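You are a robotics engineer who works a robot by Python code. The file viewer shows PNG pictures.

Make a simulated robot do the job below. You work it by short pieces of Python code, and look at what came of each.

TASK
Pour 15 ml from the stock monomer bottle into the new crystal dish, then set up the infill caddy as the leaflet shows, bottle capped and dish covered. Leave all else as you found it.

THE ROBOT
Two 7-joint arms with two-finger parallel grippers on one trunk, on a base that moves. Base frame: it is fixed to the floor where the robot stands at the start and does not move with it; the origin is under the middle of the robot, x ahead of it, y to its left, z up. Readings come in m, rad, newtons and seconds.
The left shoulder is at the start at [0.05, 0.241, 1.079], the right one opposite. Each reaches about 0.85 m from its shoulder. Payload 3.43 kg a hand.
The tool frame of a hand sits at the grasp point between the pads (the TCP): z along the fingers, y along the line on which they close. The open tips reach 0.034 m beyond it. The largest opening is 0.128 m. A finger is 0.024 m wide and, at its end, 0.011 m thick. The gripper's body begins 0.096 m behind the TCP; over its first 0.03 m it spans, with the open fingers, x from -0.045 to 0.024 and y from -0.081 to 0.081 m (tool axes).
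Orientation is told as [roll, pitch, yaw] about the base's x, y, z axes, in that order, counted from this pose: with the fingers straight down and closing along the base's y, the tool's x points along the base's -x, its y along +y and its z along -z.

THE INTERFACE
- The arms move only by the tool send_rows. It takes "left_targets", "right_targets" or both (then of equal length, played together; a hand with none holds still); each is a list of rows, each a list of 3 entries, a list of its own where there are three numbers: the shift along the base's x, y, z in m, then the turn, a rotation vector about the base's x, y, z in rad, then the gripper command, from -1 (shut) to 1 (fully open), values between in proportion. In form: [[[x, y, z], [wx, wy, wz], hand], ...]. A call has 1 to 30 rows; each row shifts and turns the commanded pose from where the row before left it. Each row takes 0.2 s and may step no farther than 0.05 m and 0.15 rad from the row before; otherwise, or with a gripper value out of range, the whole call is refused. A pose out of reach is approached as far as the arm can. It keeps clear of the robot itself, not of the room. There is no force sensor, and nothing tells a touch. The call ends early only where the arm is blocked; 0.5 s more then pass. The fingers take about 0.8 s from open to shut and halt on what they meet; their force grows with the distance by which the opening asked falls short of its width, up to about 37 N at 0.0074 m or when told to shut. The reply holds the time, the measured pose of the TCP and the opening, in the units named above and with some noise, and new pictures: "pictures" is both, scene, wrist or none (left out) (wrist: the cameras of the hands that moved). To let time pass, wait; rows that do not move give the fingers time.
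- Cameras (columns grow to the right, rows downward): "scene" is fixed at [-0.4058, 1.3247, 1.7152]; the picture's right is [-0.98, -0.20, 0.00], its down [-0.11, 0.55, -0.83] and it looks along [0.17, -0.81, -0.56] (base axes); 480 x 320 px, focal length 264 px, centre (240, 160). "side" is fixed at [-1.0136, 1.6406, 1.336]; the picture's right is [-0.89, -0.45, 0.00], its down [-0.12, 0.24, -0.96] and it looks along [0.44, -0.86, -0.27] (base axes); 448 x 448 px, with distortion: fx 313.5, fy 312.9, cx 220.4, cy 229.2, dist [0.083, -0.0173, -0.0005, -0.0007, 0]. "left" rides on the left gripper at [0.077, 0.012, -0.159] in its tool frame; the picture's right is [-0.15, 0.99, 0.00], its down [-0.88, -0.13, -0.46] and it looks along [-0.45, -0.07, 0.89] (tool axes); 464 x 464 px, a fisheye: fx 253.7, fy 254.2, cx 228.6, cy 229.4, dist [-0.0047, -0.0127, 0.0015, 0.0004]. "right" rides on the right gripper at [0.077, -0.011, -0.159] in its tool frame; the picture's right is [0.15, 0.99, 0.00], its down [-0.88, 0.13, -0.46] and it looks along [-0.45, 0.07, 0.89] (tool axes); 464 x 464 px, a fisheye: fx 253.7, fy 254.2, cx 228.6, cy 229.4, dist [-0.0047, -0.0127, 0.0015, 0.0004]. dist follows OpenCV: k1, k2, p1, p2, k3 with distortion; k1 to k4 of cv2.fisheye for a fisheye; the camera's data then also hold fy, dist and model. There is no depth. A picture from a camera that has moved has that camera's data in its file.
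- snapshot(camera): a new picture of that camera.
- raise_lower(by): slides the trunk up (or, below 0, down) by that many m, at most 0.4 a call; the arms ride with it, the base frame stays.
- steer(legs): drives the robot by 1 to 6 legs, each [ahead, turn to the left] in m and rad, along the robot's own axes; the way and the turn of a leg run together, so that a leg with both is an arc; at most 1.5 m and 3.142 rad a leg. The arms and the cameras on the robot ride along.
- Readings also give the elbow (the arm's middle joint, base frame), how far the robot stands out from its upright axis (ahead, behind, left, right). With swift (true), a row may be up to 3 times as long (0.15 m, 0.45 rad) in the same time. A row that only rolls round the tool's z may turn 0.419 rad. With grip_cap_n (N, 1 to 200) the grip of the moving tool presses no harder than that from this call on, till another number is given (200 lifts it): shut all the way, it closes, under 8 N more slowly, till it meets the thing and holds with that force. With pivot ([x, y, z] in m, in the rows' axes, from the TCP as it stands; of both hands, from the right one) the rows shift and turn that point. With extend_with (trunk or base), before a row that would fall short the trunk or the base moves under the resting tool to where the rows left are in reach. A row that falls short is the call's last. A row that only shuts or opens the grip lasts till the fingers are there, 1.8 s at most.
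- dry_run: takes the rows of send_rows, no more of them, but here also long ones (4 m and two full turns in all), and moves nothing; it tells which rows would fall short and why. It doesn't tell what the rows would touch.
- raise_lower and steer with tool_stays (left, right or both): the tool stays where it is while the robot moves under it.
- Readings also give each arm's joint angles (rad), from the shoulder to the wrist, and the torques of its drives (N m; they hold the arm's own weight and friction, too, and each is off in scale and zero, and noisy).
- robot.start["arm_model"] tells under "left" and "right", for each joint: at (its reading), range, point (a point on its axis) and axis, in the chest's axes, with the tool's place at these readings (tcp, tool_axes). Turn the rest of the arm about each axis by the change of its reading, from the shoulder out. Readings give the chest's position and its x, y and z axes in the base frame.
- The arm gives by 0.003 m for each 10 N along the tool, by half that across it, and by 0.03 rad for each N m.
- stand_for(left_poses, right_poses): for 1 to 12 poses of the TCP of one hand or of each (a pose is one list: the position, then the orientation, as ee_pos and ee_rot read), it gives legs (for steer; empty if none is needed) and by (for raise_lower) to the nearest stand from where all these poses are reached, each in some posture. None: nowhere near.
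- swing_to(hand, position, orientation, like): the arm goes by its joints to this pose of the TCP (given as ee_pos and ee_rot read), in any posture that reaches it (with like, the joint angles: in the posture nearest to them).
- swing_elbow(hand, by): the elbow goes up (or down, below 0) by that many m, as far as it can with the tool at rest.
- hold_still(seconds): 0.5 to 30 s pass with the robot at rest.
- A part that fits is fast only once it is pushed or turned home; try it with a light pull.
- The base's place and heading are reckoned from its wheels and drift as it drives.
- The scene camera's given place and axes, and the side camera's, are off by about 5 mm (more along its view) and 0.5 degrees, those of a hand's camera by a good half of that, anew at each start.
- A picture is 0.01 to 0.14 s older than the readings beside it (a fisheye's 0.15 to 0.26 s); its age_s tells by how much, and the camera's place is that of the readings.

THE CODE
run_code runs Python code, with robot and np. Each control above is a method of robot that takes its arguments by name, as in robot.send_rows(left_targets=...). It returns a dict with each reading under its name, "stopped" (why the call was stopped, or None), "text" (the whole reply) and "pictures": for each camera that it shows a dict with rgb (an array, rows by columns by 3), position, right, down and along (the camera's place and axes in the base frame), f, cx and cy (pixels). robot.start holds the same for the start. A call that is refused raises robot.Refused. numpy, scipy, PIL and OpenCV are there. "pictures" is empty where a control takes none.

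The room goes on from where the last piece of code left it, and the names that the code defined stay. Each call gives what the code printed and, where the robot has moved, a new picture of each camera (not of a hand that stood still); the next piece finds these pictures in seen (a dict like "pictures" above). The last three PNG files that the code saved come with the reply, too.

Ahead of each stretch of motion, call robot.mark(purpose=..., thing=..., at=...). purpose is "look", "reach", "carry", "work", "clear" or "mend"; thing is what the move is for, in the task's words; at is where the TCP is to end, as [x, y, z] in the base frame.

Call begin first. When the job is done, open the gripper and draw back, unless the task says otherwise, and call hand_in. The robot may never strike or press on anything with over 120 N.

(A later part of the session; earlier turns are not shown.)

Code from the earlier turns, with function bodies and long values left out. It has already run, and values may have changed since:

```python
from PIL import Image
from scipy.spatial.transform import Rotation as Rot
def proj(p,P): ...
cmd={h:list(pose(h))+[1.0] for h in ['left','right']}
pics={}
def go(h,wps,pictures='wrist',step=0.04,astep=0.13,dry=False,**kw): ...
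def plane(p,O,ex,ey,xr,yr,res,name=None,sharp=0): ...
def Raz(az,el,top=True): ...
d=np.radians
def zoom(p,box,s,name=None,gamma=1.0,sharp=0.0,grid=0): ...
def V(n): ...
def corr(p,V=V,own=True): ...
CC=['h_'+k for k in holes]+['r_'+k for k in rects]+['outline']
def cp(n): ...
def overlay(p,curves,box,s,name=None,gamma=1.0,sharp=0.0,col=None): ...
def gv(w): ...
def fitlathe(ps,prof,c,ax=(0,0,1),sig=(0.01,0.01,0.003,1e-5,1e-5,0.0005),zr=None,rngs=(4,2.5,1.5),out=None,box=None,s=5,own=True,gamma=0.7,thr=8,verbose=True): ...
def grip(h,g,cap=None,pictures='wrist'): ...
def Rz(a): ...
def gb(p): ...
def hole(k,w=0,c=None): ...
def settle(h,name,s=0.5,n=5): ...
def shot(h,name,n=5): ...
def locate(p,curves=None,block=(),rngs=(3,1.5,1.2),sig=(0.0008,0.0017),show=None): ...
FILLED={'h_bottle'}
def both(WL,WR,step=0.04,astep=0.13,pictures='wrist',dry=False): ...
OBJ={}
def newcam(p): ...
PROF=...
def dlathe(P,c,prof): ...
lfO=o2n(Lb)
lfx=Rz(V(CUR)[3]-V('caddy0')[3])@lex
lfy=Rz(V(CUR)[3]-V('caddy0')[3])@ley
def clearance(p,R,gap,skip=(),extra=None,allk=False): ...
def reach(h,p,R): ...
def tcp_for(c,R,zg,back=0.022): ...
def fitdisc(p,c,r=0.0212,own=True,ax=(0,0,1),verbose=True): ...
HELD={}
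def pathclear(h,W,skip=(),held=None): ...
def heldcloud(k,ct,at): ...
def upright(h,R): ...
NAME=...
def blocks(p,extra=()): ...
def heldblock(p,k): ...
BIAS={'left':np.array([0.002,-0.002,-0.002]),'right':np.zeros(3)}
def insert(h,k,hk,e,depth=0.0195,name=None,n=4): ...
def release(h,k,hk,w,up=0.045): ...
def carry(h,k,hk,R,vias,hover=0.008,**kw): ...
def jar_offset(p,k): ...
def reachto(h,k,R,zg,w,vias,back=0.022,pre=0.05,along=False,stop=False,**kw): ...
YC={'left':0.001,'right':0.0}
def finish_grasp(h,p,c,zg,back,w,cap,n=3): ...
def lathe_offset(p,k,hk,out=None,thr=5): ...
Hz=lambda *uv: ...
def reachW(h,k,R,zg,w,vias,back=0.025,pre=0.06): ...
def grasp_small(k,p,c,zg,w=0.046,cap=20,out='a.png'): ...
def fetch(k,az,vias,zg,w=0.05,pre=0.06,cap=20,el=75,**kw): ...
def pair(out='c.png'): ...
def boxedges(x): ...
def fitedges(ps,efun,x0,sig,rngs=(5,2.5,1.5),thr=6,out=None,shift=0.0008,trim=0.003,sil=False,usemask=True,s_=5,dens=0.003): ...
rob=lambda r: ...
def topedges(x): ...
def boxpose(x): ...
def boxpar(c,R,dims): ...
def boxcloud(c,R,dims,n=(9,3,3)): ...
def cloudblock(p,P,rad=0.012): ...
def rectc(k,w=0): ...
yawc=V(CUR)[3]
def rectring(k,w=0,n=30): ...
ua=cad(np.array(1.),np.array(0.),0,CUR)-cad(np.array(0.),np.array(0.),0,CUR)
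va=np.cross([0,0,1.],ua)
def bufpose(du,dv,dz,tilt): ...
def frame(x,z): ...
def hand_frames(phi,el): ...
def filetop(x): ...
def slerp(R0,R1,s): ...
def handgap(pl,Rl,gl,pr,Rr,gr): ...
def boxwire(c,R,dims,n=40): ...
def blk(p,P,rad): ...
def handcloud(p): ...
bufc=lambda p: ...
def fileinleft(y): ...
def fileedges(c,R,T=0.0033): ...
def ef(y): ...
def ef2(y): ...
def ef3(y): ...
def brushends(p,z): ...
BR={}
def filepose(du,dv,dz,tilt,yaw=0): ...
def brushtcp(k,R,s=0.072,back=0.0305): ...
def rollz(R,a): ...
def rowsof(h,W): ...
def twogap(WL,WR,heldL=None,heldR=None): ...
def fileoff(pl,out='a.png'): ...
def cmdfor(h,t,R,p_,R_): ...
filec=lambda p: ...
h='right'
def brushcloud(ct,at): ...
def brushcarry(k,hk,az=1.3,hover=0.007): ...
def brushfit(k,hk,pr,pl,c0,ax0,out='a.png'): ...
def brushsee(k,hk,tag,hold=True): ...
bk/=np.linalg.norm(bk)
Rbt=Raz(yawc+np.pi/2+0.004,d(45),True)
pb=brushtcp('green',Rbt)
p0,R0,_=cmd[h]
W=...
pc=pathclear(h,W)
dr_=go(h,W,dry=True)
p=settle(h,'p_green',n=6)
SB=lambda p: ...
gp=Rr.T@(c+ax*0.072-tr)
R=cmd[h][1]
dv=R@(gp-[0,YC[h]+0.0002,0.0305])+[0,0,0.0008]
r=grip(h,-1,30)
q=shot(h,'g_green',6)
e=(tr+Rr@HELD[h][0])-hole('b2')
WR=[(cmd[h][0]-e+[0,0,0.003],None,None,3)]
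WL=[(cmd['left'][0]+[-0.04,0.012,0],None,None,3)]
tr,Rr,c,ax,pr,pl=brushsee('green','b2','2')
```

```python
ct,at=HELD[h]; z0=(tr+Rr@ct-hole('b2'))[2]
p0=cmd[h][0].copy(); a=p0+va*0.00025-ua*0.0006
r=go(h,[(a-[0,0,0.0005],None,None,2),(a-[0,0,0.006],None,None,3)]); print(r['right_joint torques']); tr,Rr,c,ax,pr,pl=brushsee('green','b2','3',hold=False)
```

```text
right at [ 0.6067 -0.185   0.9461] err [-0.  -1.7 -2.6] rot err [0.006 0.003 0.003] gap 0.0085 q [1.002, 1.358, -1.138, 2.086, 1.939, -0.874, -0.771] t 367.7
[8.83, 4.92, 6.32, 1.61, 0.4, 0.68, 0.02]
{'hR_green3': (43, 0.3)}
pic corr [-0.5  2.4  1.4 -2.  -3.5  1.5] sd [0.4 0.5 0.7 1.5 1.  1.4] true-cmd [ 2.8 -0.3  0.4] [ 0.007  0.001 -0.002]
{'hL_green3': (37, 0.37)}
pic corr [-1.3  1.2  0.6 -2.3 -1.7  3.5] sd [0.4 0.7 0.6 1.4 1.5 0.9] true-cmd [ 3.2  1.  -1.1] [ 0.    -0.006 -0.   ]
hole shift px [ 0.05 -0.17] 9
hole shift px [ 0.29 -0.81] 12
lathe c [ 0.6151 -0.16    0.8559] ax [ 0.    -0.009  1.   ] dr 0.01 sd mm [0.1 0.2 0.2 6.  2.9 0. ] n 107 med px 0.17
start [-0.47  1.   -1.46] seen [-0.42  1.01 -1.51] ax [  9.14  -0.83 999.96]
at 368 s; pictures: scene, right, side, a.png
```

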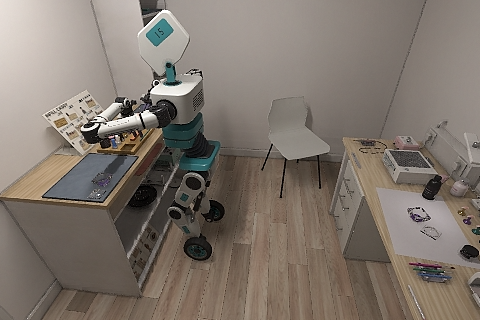

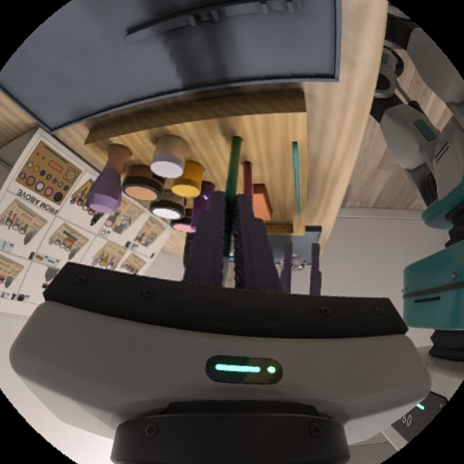

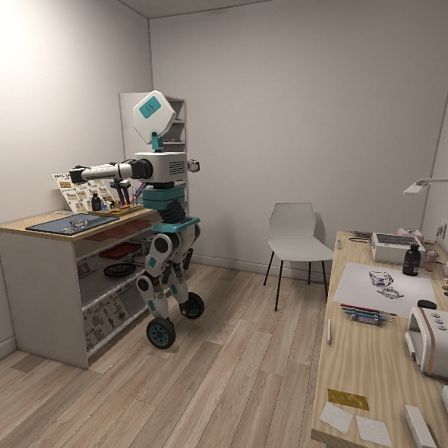

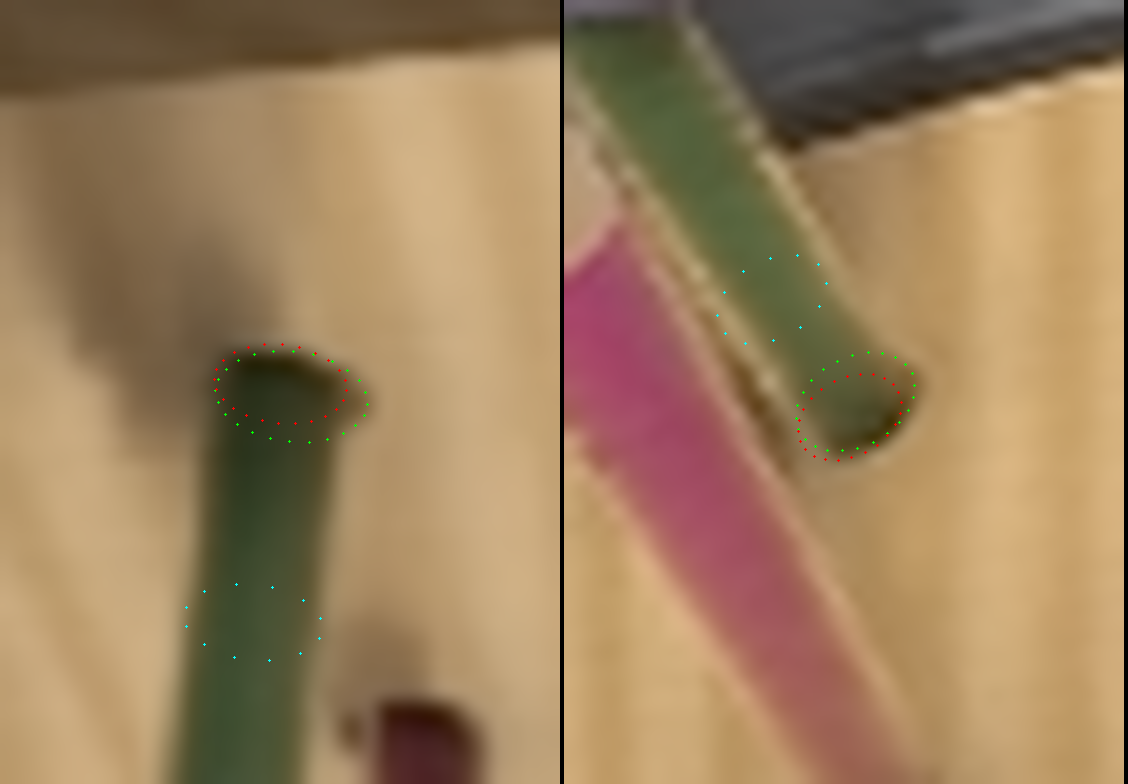

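```python
r=go(h,[(cmd[h][0]-[0,0,0.003]-va*0.0005,None,None,1),(cmd[h][0]-[0,0,0.0165]-va*0.0007,None,None,3)]); print(r['right_joint torques']); p=shot(h,'i_green',4); ct,at=HELD[h]
tr,Rr=locate(p,curves=[c_ for c_ in CC if c_ not in FILLED and c_!='h_b2'],block=blocks(p,bufc(p)+filec(p)+SB(p)+blk(p,brushcloud(ct,at)@p['R'].T+p['tcp'],0.006)))
e=tr+Rr@ct-hole('b2'); print((np.array([e@ua,e@va,e[2]])*1000).round(1)); pl=shot('left','iL',4); zoom(pl,(90,0,210,120),6,'a.png')
# dish and lid pictures for planning
ims=[]
for k in ('L2','L3','L4'): ims.append(pics[k]['rgb'])
Image.fromarray(np.hstack(ims)).save('b.png')
```

```text
right at [ 0.6081 -0.185   0.9313] err [ 2.1 -1.6 -0.9] rot err [0.005 0.001 0.002] gap 0.0085 q [0.969, 1.353, -1.152, 2.077, 1.925, -0.841, -0.799] t 368.8
[8.3, 5.59, 6.07, 1.5, 0.4, 0.4, 0.02]
{'i_green': (29, 0.27)}
pic corr [-0.5  1.  -0.2 -0.9 -4.   0.5] sd [0.4 0.6 0.8 1.6 1.  1.5] true-cmd [ 2.7 -1.6 -0.3] [ 0.007  0.    -0.003]
[  0.8   0.1 -18.6]
at 369 s; pictures: scene, right, side, a.png, b.png
```

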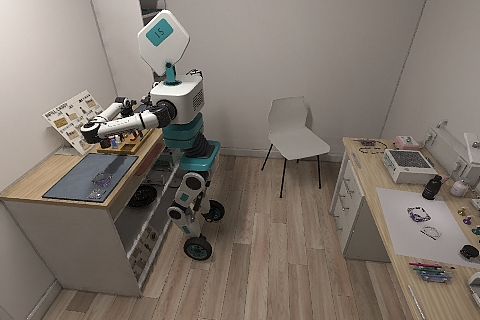

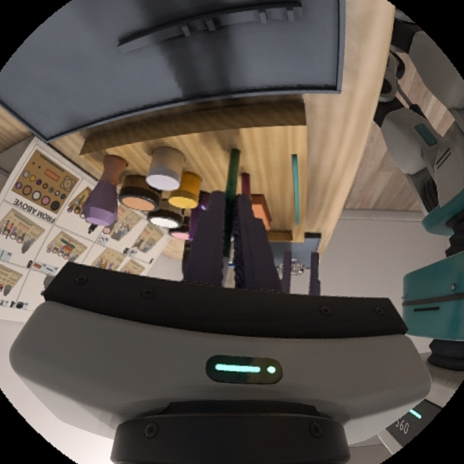

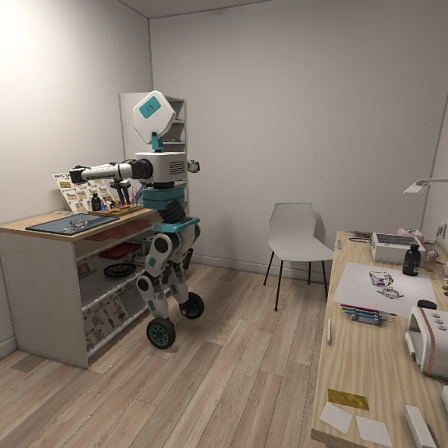

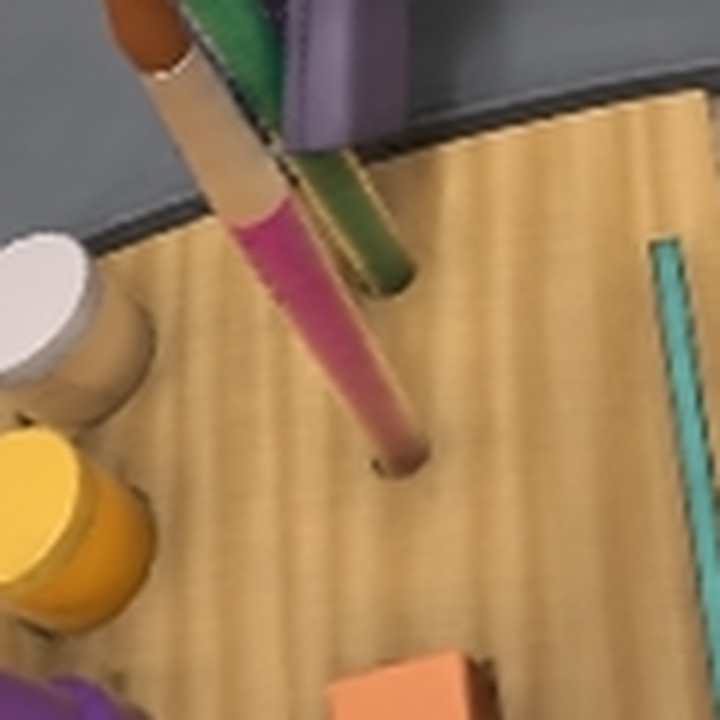

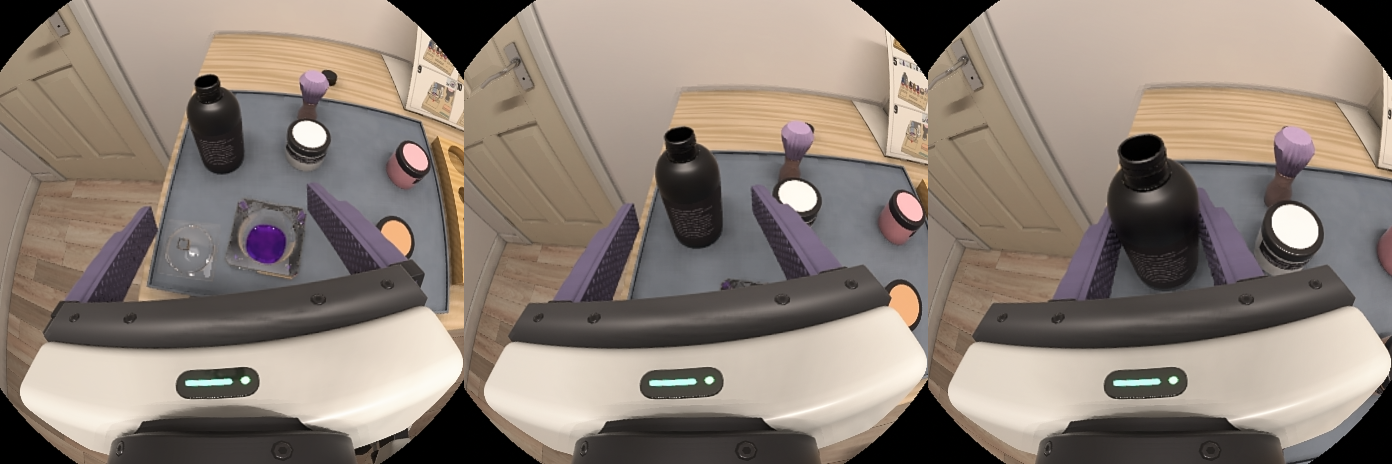

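```python
p0,R0,_=cmd[h]; bk=-R0[:,2]*[1,1,0]; bk/=np.linalg.norm(bk); pe=np.array([0.575,-0.27,1.0])
robot.mark(purpose='clear',thing=NAME['green'],at=pe.tolist())
W=[(p0-[0,0,0.001],None,gv(0.026),1),(None,None,None,1),(p0+bk*0.035+[0,0,0.012],None,None,2),(pe,Raz(1.45,d(55),False),gv(0.08),3)]
print(go(h,W,dry=True)); go(h,W)
FILLED.add('h_b2'); PROF['green']=PROF['magenta']; OBJ['green']=hole('b2',-0.02)
ims=[]
for k in ('L2','L1','L5','L6','P84','P78'):
    q=corr(pics[k]); u=proj(q,np.array([[0.5222+a,0.4242+b,z] for a in (-0.06,0.045) for b in (-0.05,0.13) for z in (0.834,0.88)])); print(k,u.min(0).round(),u.max(0).round())
zoom(pics['L2'],(150,180,330,300),8,'a.png',sharp=0.5,gamma=0.8)
Image.fromarray(np.vstack([np.hstack([pics[k]['rgb'] for k in ('L1','L5','L6')]),np.hstack([pics[k]['rgb'] for k in ('P78','P84','L22')])])).save('b.png')
```

```text
every row is in reach
right at [ 0.5782 -0.2719  0.9998] err [ 3.2 -1.9 -0.2] rot err [-0.001 -0.004  0.003] gap 0.0799 q [1.1, 1.485, -0.99, 2.016, 2.068, -1.309, -0.944] t 370.6
L2 [134. 175.] [320. 304.]
L1 [-125. -107.] [ 38. 172.]
L5 [213. 126.] [426. 355.]
L6 [213. 124.] [426. 354.]
P84 [212.  -8.] [411. 319.]
P78 [229.   8.] [398. 330.]
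at 371 s; pictures: scene, right, side, a.png, b.png
```

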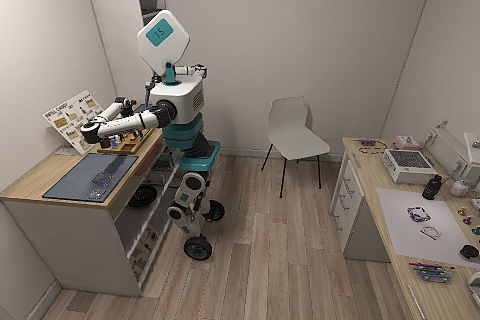

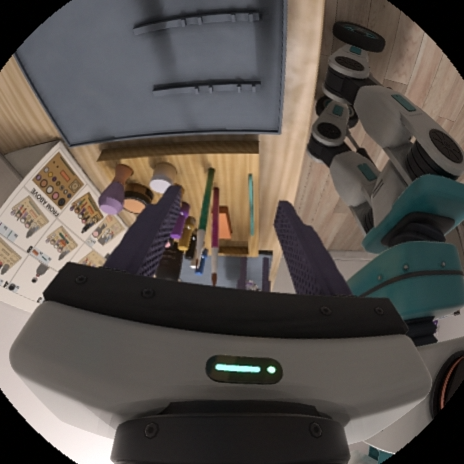

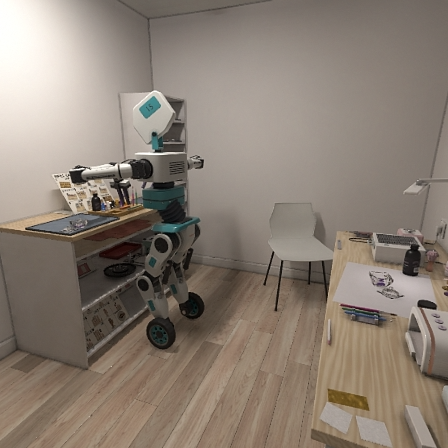

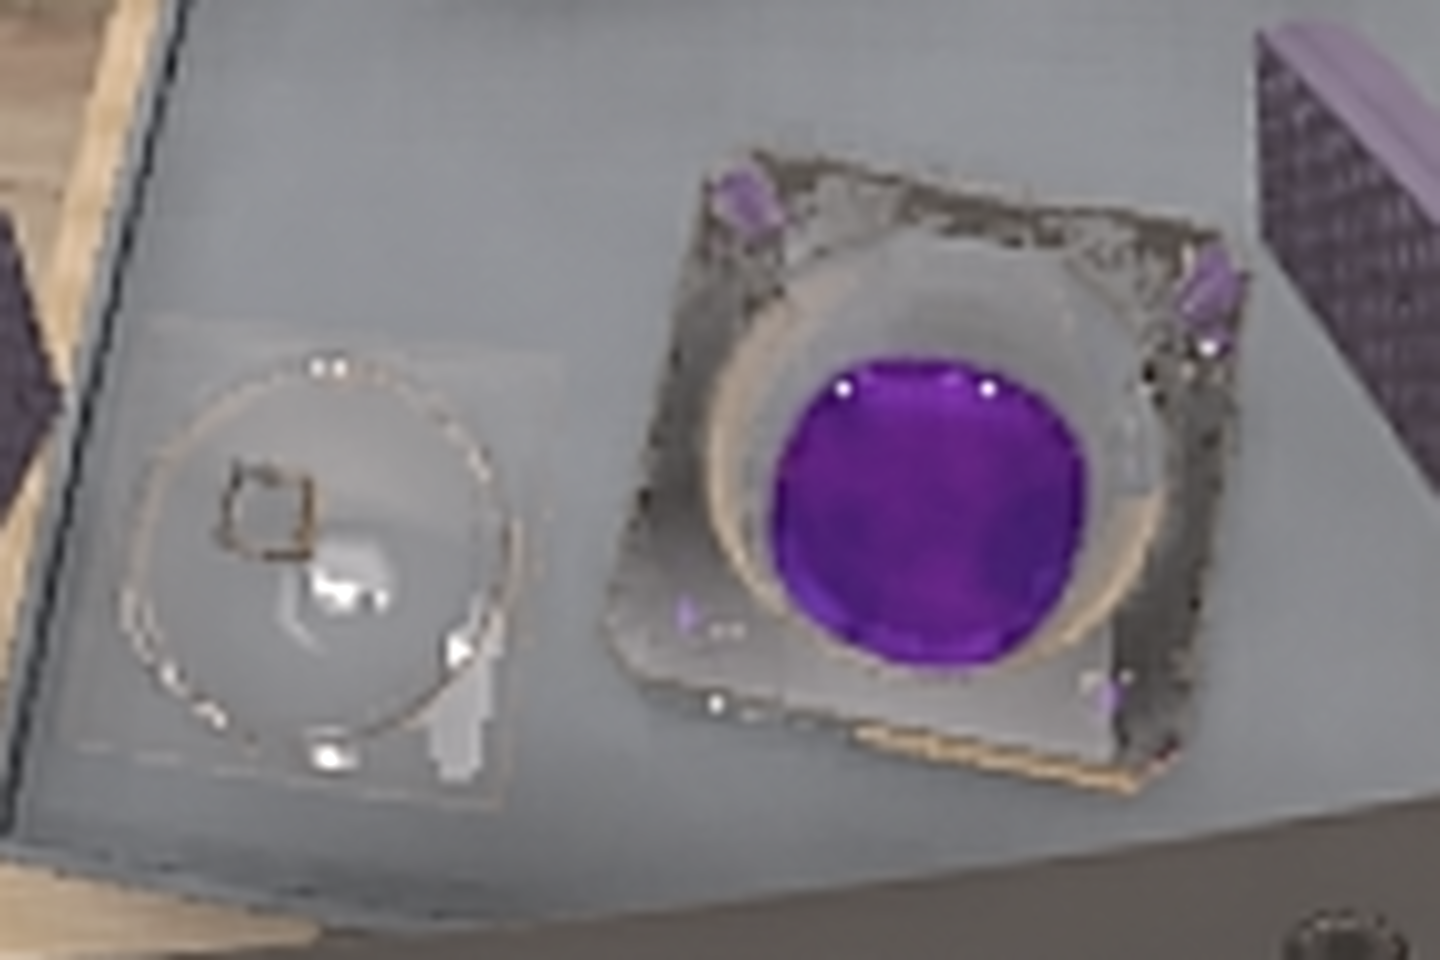

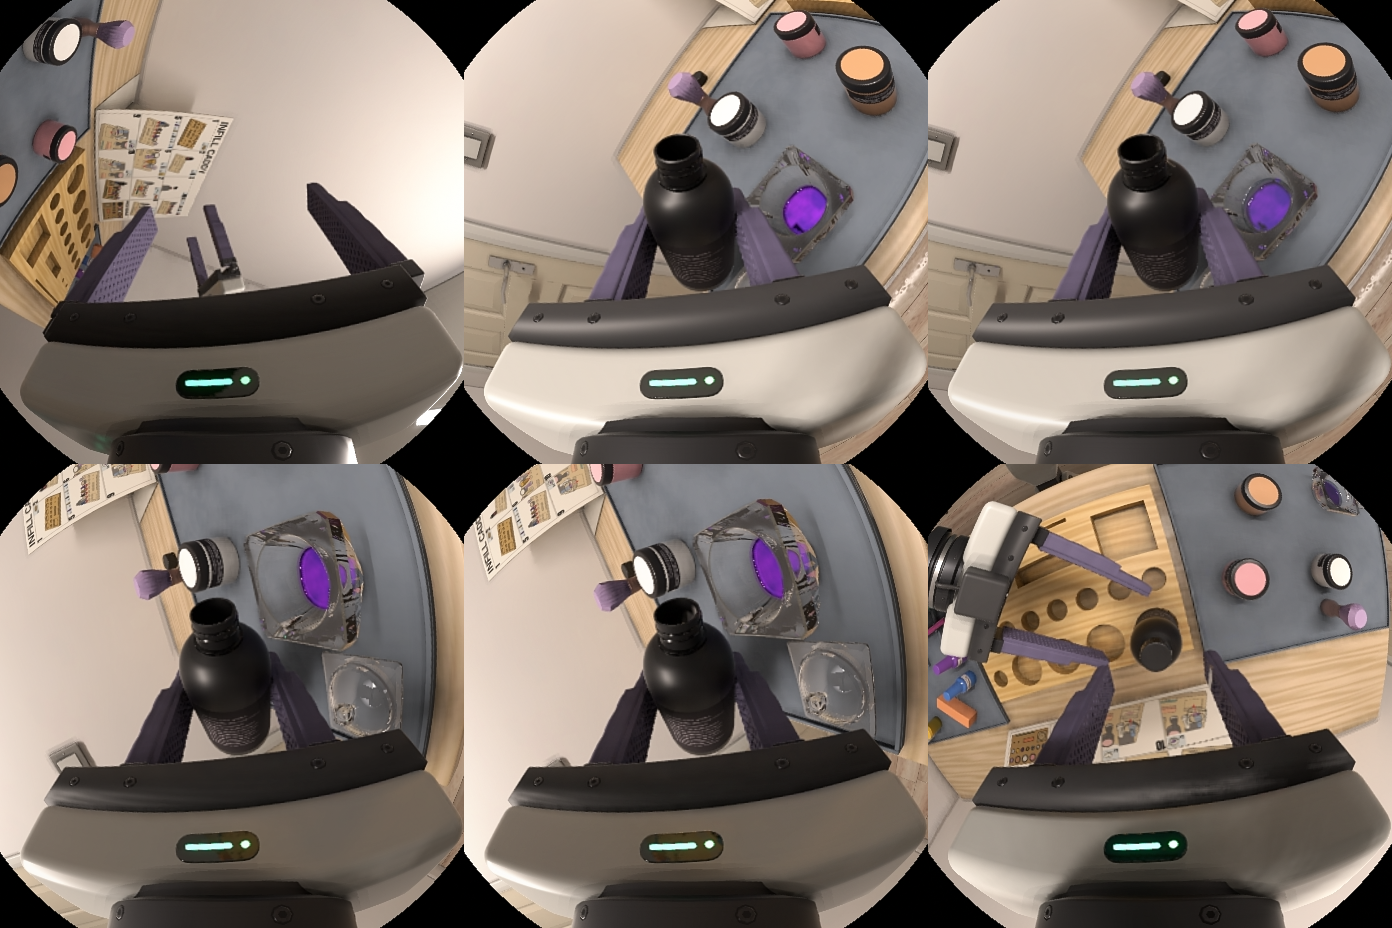

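```python
a=zoom(pics['P78'],(230,20,420,290),5,sharp=0.4,gamma=0.75); b=zoom(pics['P84'],(210,20,420,290),5,sharp=0.4,gamma=0.75)
Image.fromarray(np.ascontiguousarray(np.rot90(a,-1))).save('a.png'); Image.fromarray(np.ascontiguousarray(np.rot90(b,-1))).save('b.png')
print(cp('P78')['position'],cp('P84')['position'],V('r_sq'))
im=plane(newcam(pics['leaf1']),lfO,lfx,lfy,(0.0,0.42),(0.0,0.10),0.00022,'c.png',sharp=0.8)
```

```text
[0.4097 0.4127 0.9814] [0.4058 0.4133 0.9745] [-0.1565 -0.0835 -0.0983 -0.0254]
at 371 s; pictures: a.png, b.png, c.png
```

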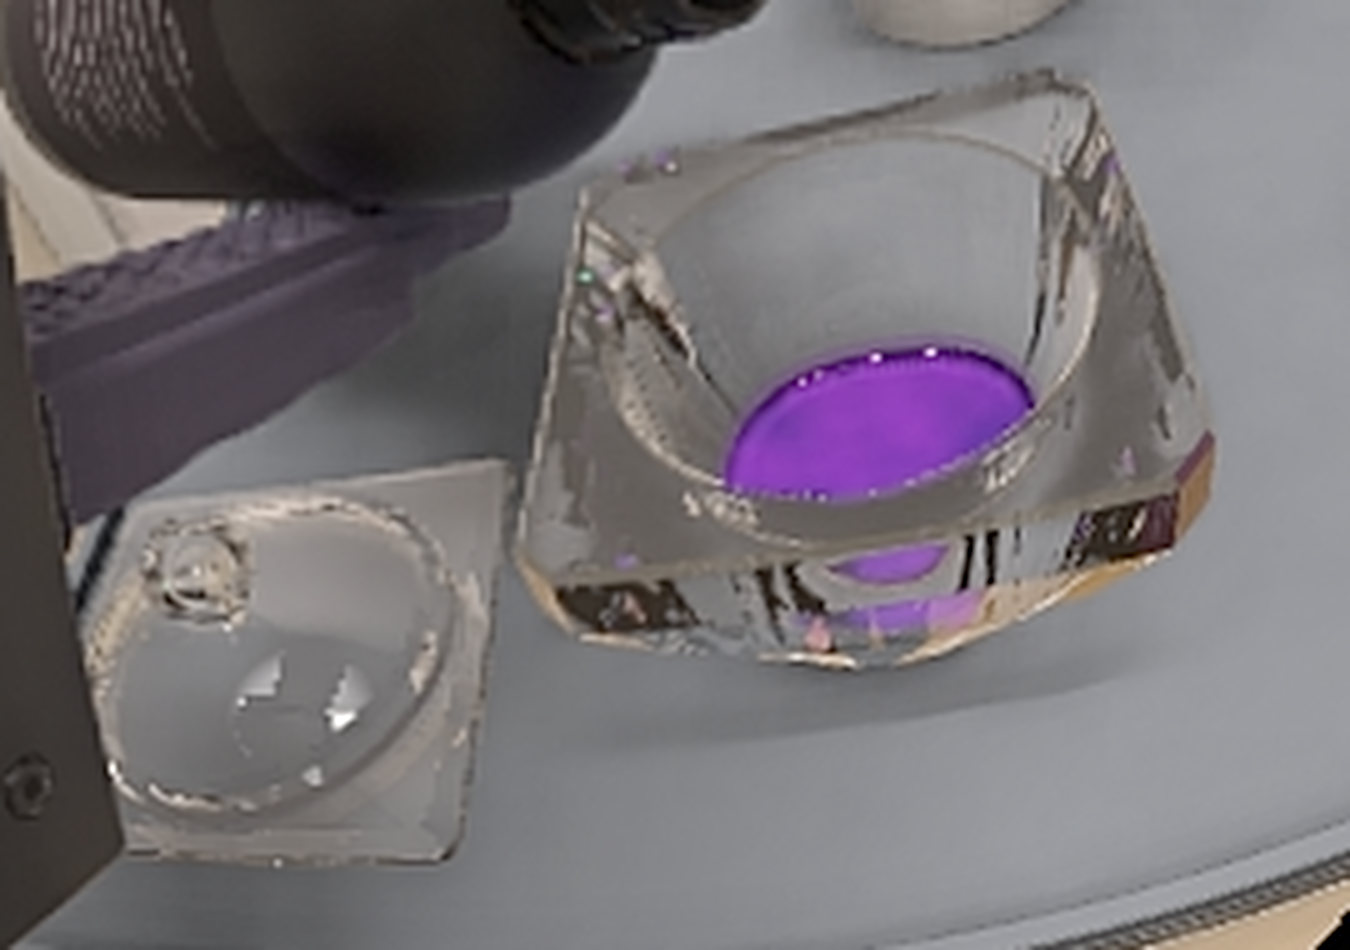

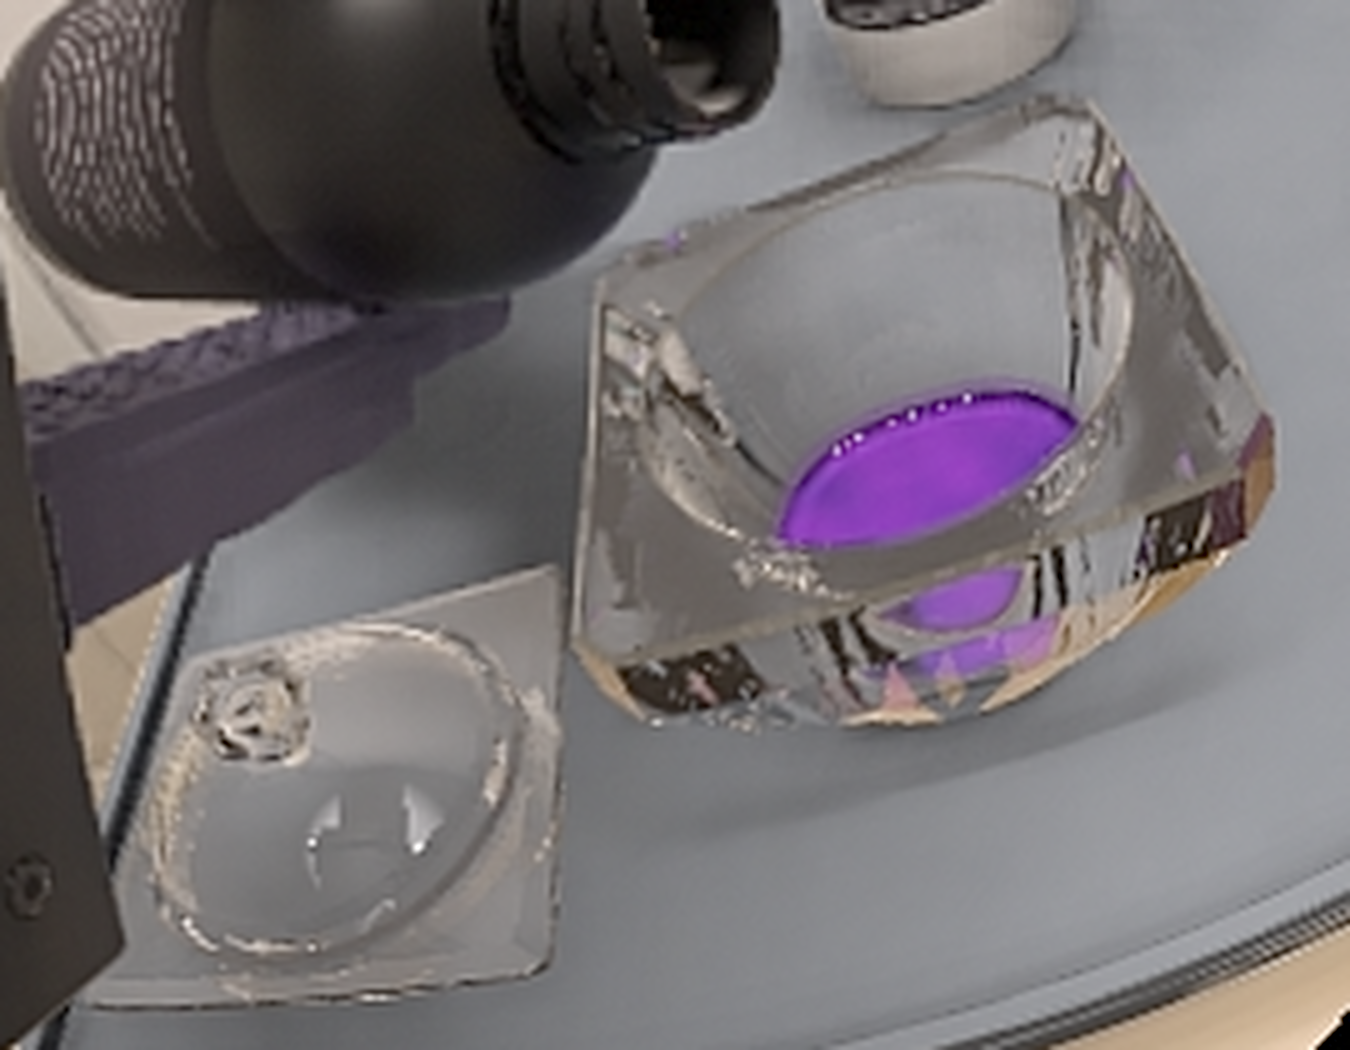

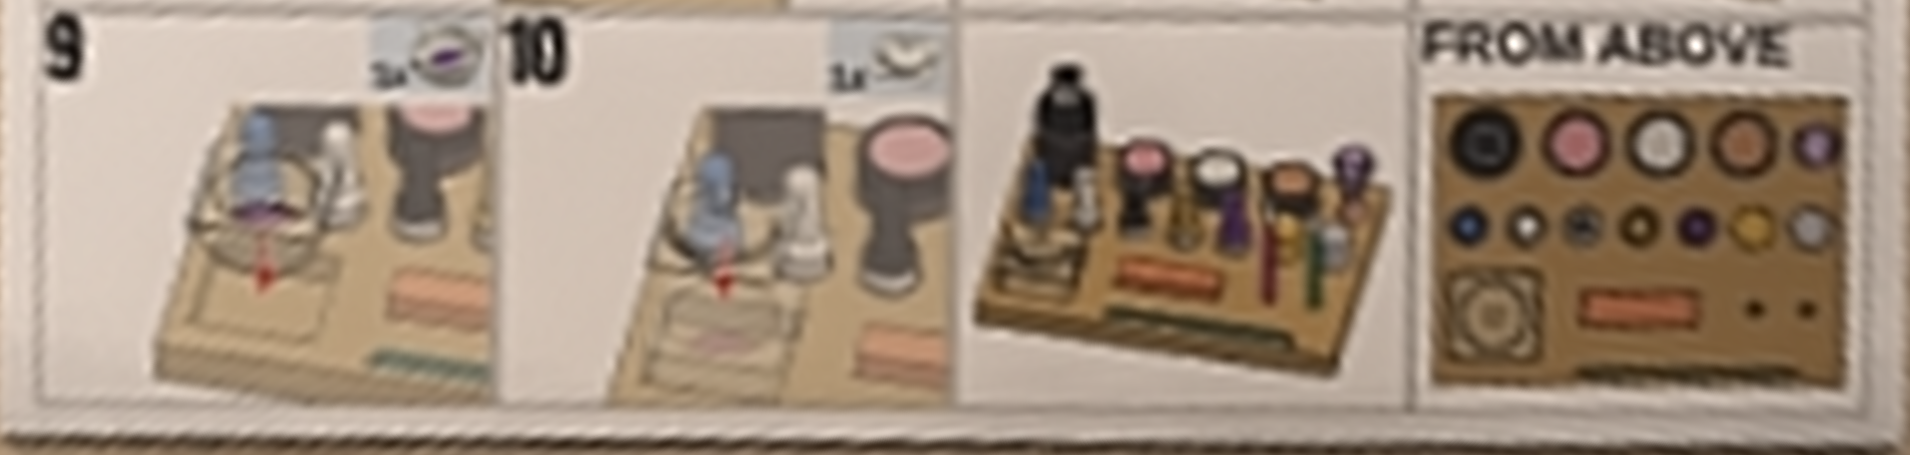

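```python
h='left'; NAME['dish']='crystal dish'; NAME['lid']='dish lid'; BIAS[h]=np.array([0.002,-0.001,-0.001])
Rd=Raz(0.02,d(90),True); pd=np.array([0.5242,0.4226,0.879-0.016+0.034]); p0,R0,_=cmd[h]
W=[((0.535,0.13,0.965),slerp(R0,Rd,0.3),gv(0.05),4),((0.528,0.32,0.965),slerp(R0,Rd,0.85),gv(0.085),7),(pd+[0,-0.008,0.05],Rd,gv(0.09),3),(pd+[0,0,0.03]-BIAS[h],Rd,None,2)]
pc=pathclear(h,W); dr_=go(h,W,dry=True); print(pc,dr_); assert min(pc)[0]>8 and 'every' in dr_
robot.mark(purpose='reach',thing=NAME['dish'],at=pd.tolist()); go(h,W); p=settle(h,'p_dish',n=8)
def sq(c,yaw,a,z=None,n=20):
    s=np.linspace(-a,a,n); P=np.vstack([np.c_[s,s*0+a],np.c_[s,s*0-a],np.c_[s*0+a,s],np.c_[s*0-a,s]]); return np.c_[P,np.zeros(len(P))]@Rz(yaw).T+c
def circ(c,r,n=40): t=np.linspace(0,6.283,n,endpoint=False); return np.array(c)+r*np.c_[np.cos(t),np.sin(t),0*t]
cd=np.array([0.5242,0.4226,0.879])
overlay(p,[sq(cd,0.02,0.035),circ(cd,0.030),sq(np.array([0.4991,0.5085,0.842]),0.1,0.035)],(60,130,330,310),6,'a.png',gamma=0.8,sharp=0.3);
```

```text
[(44, 'file'), (50, 'dish'), (33, 'dish'), (16, 'dish')] every row is in reach
left at [0.5239 0.4215 0.9271] err [ 1.7 -2.1 -0.9] rot err [-0.003 -0.001  0.001] gap 0.0901 q [1.396, 1.531, -1.401, 2.077, -1.576, 1.567, 0.538] t 374.4
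at 375 s; pictures: scene, left, side, a.png
```

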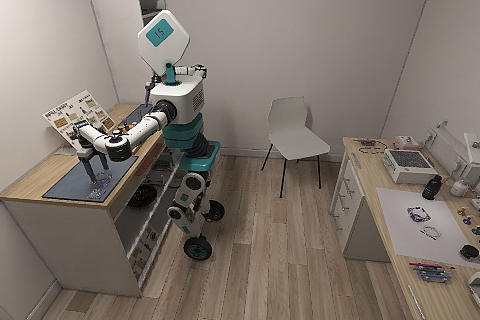

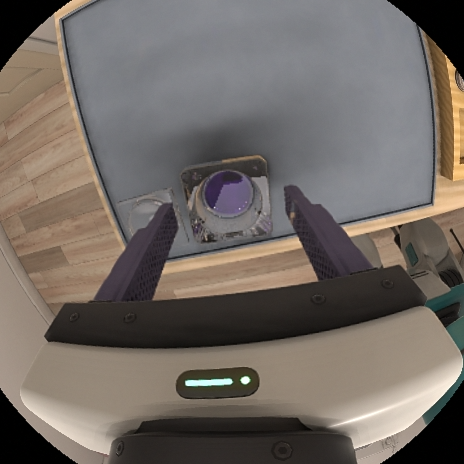

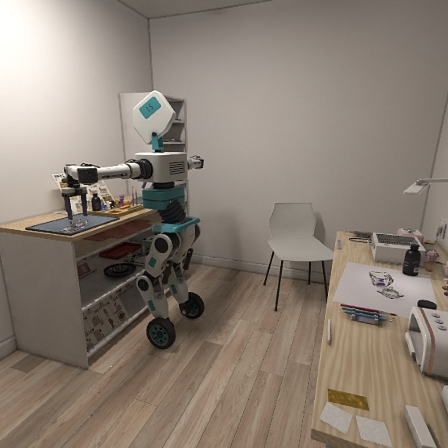

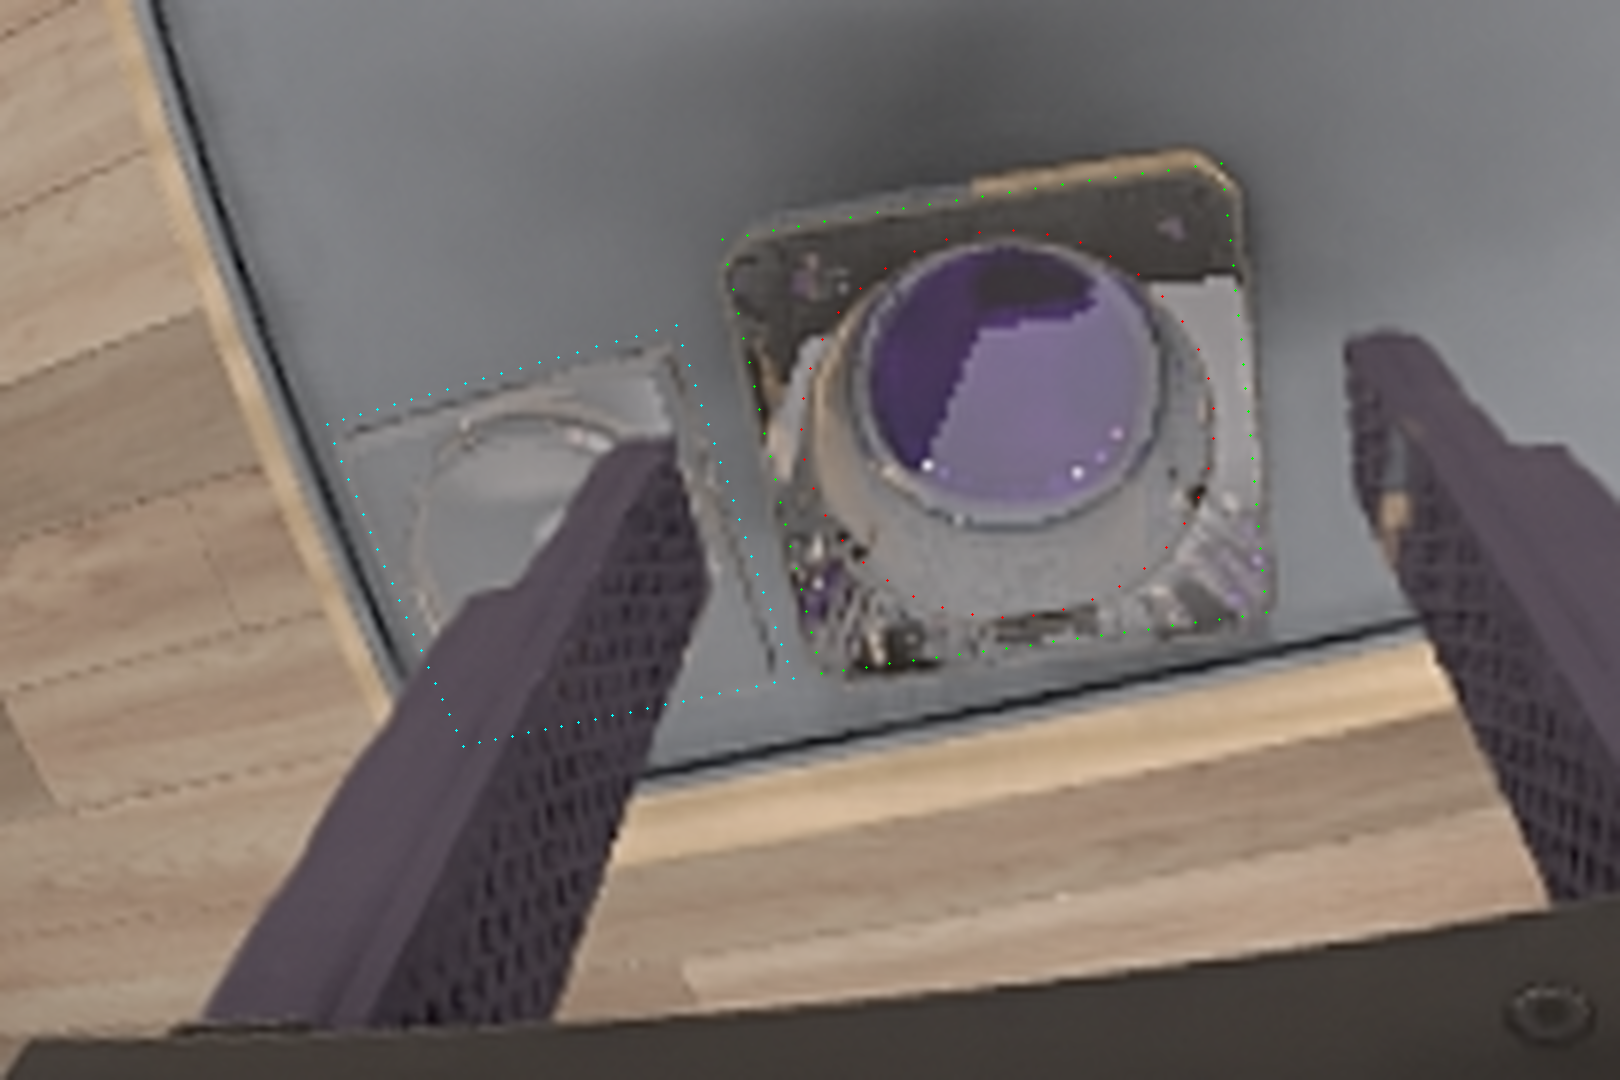

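```python
def dishtop(x):
    # x: cx,cy,ztop,yaw,side,rx,ry
    c=np.array(x[:3]); R=Rot.from_rotvec([x[5],x[6],0]).as_matrix()@Rz(x[3]); a=x[4]/2; n=R[:,2]; E=[]
    for i,j in ((0,1),(1,0)):
        for s in (1,-1):
            m=c+R[:,i]*s*a; E.append((m-R[:,j]*(a-0.006),m+R[:,j]*(a-0.006),n,-n))
    return E
xd=fitedges([p],dishtop,[0.523,0.4226,0.879,0.02,0.0715,0,0],[.002,.002,.001,.03,.001,1e-6,1e-6],shift=1e-6,trim=0,rngs=(2,1.5,1.2),out='a.png',s_=9,dens=0.002,thr=4)
print(p['tcp'],p['R'].T@(xd[:3]-p['tcp']),Rot.from_matrix(p['R']@Rd.T).as_rotvec())
```

```text
fit [ 0.523   0.4221  0.8789  0.0345  0.0713 -0.      0.    ] sd [0.0004 0.0001 0.0009 0.0029 0.0003 0.     0.    ] n 100 med px 0.3 shifts 
[0.5253 0.4223 0.927 ] [-0.0023 -0.0001  0.0481] [-0.0037  0.0007 -0.0011]
at 375 s; pictures: a.png
```

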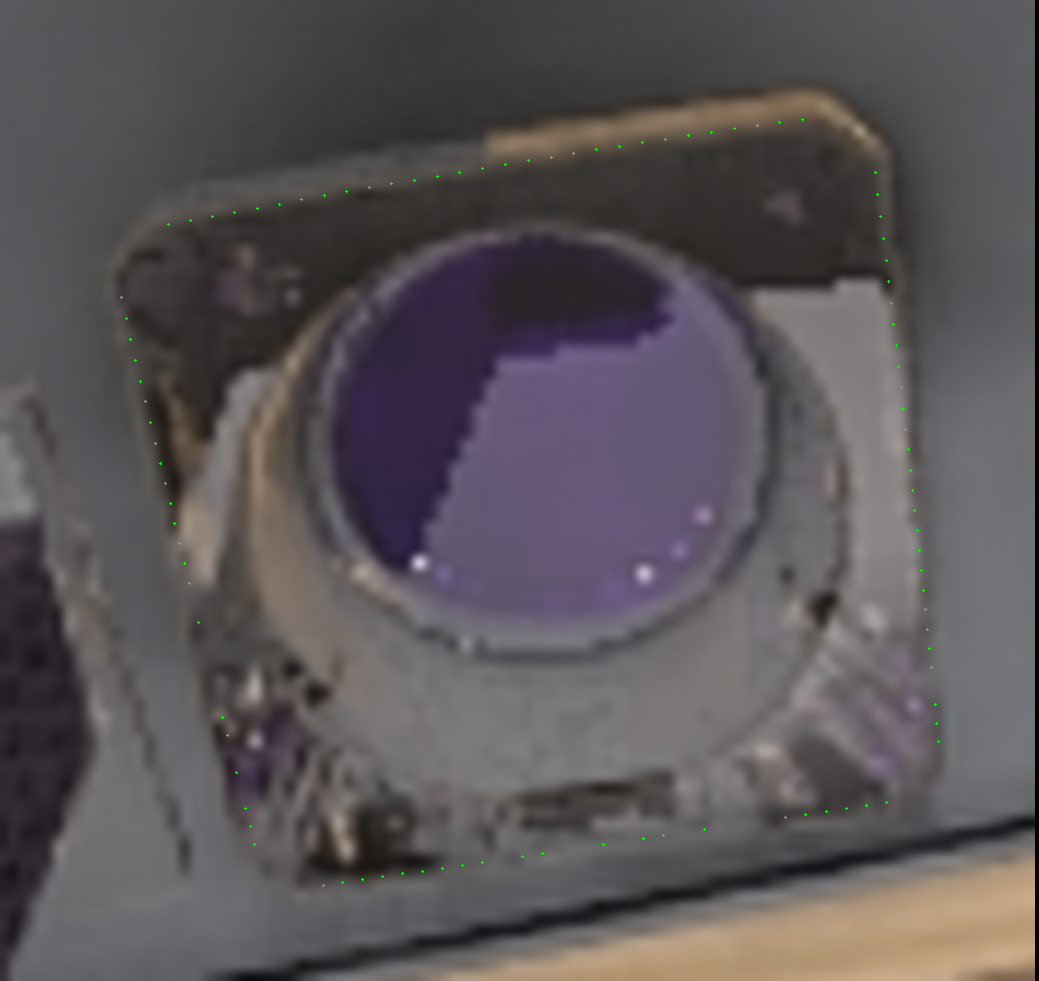

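```python
Rd2=Raz(0.032,d(90),True); tg=np.array([0.5226,0.4221,0.879-0.017+0.034])-YC[h]*Rd2[:,1]
p1,R1=cmdfor(h,p['tcp'],p['R'],tg,Rd2)
go(h,[(p1,R1,gv(0.084),3)]); r=grip(h,-1,22); print(r['left_joint torques'])
q=shot(h,'g_dish',8)
xg=fitedges([q],dishtop,[0.5226,0.4221,0.879,0.032,0.0715,0,0],[.002,.002,.001,.01,.0007,1e-6,1e-6],shift=1e-6,trim=0,rngs=(2,1.5,1.2),out='a.png',s_=8,dens=0.002,thr=4)
print(q['tcp'],q['R'].T@(xg[:3]-q['tcp']),q['R'].T@Rz(xg[3])); zoom(q,(90,130,330,300),6,'b.png',gamma=0.75,sharp=0.3);
```

```text
left at [0.5227 0.4229 0.8956] err [ 3.2 -1.5 -1.4] rot err [ 0.003 -0.005  0.003] gap 0.0841 q [1.332, 1.536, -1.443, 2.089, -1.641, 1.475, 0.565] t 376.0
left grip 0.0738 None [0.5226, 0.4231, 0.8956] t 377.0
[6.26, 1.95, 6.58, 0.24, 0.12, 0.07, 0.03]
fit [ 0.5218  0.4214  0.8794  0.0205  0.0718 -0.      0.    ] sd [0.0004 0.0001 0.0009 0.0029 0.0004 0.     0.    ] n 64 med px 0.26 shifts 
[0.521  0.4224 0.8949] [0.0007 0.0011 0.0155] [[ 0.9999  0.0163  0.0046]
 [ 0.0164 -0.9999 -0.0038]
 [ 0.0045  0.0038 -1.    ]]
at 377 s; pictures: scene, left, side, a.png, b.png
```

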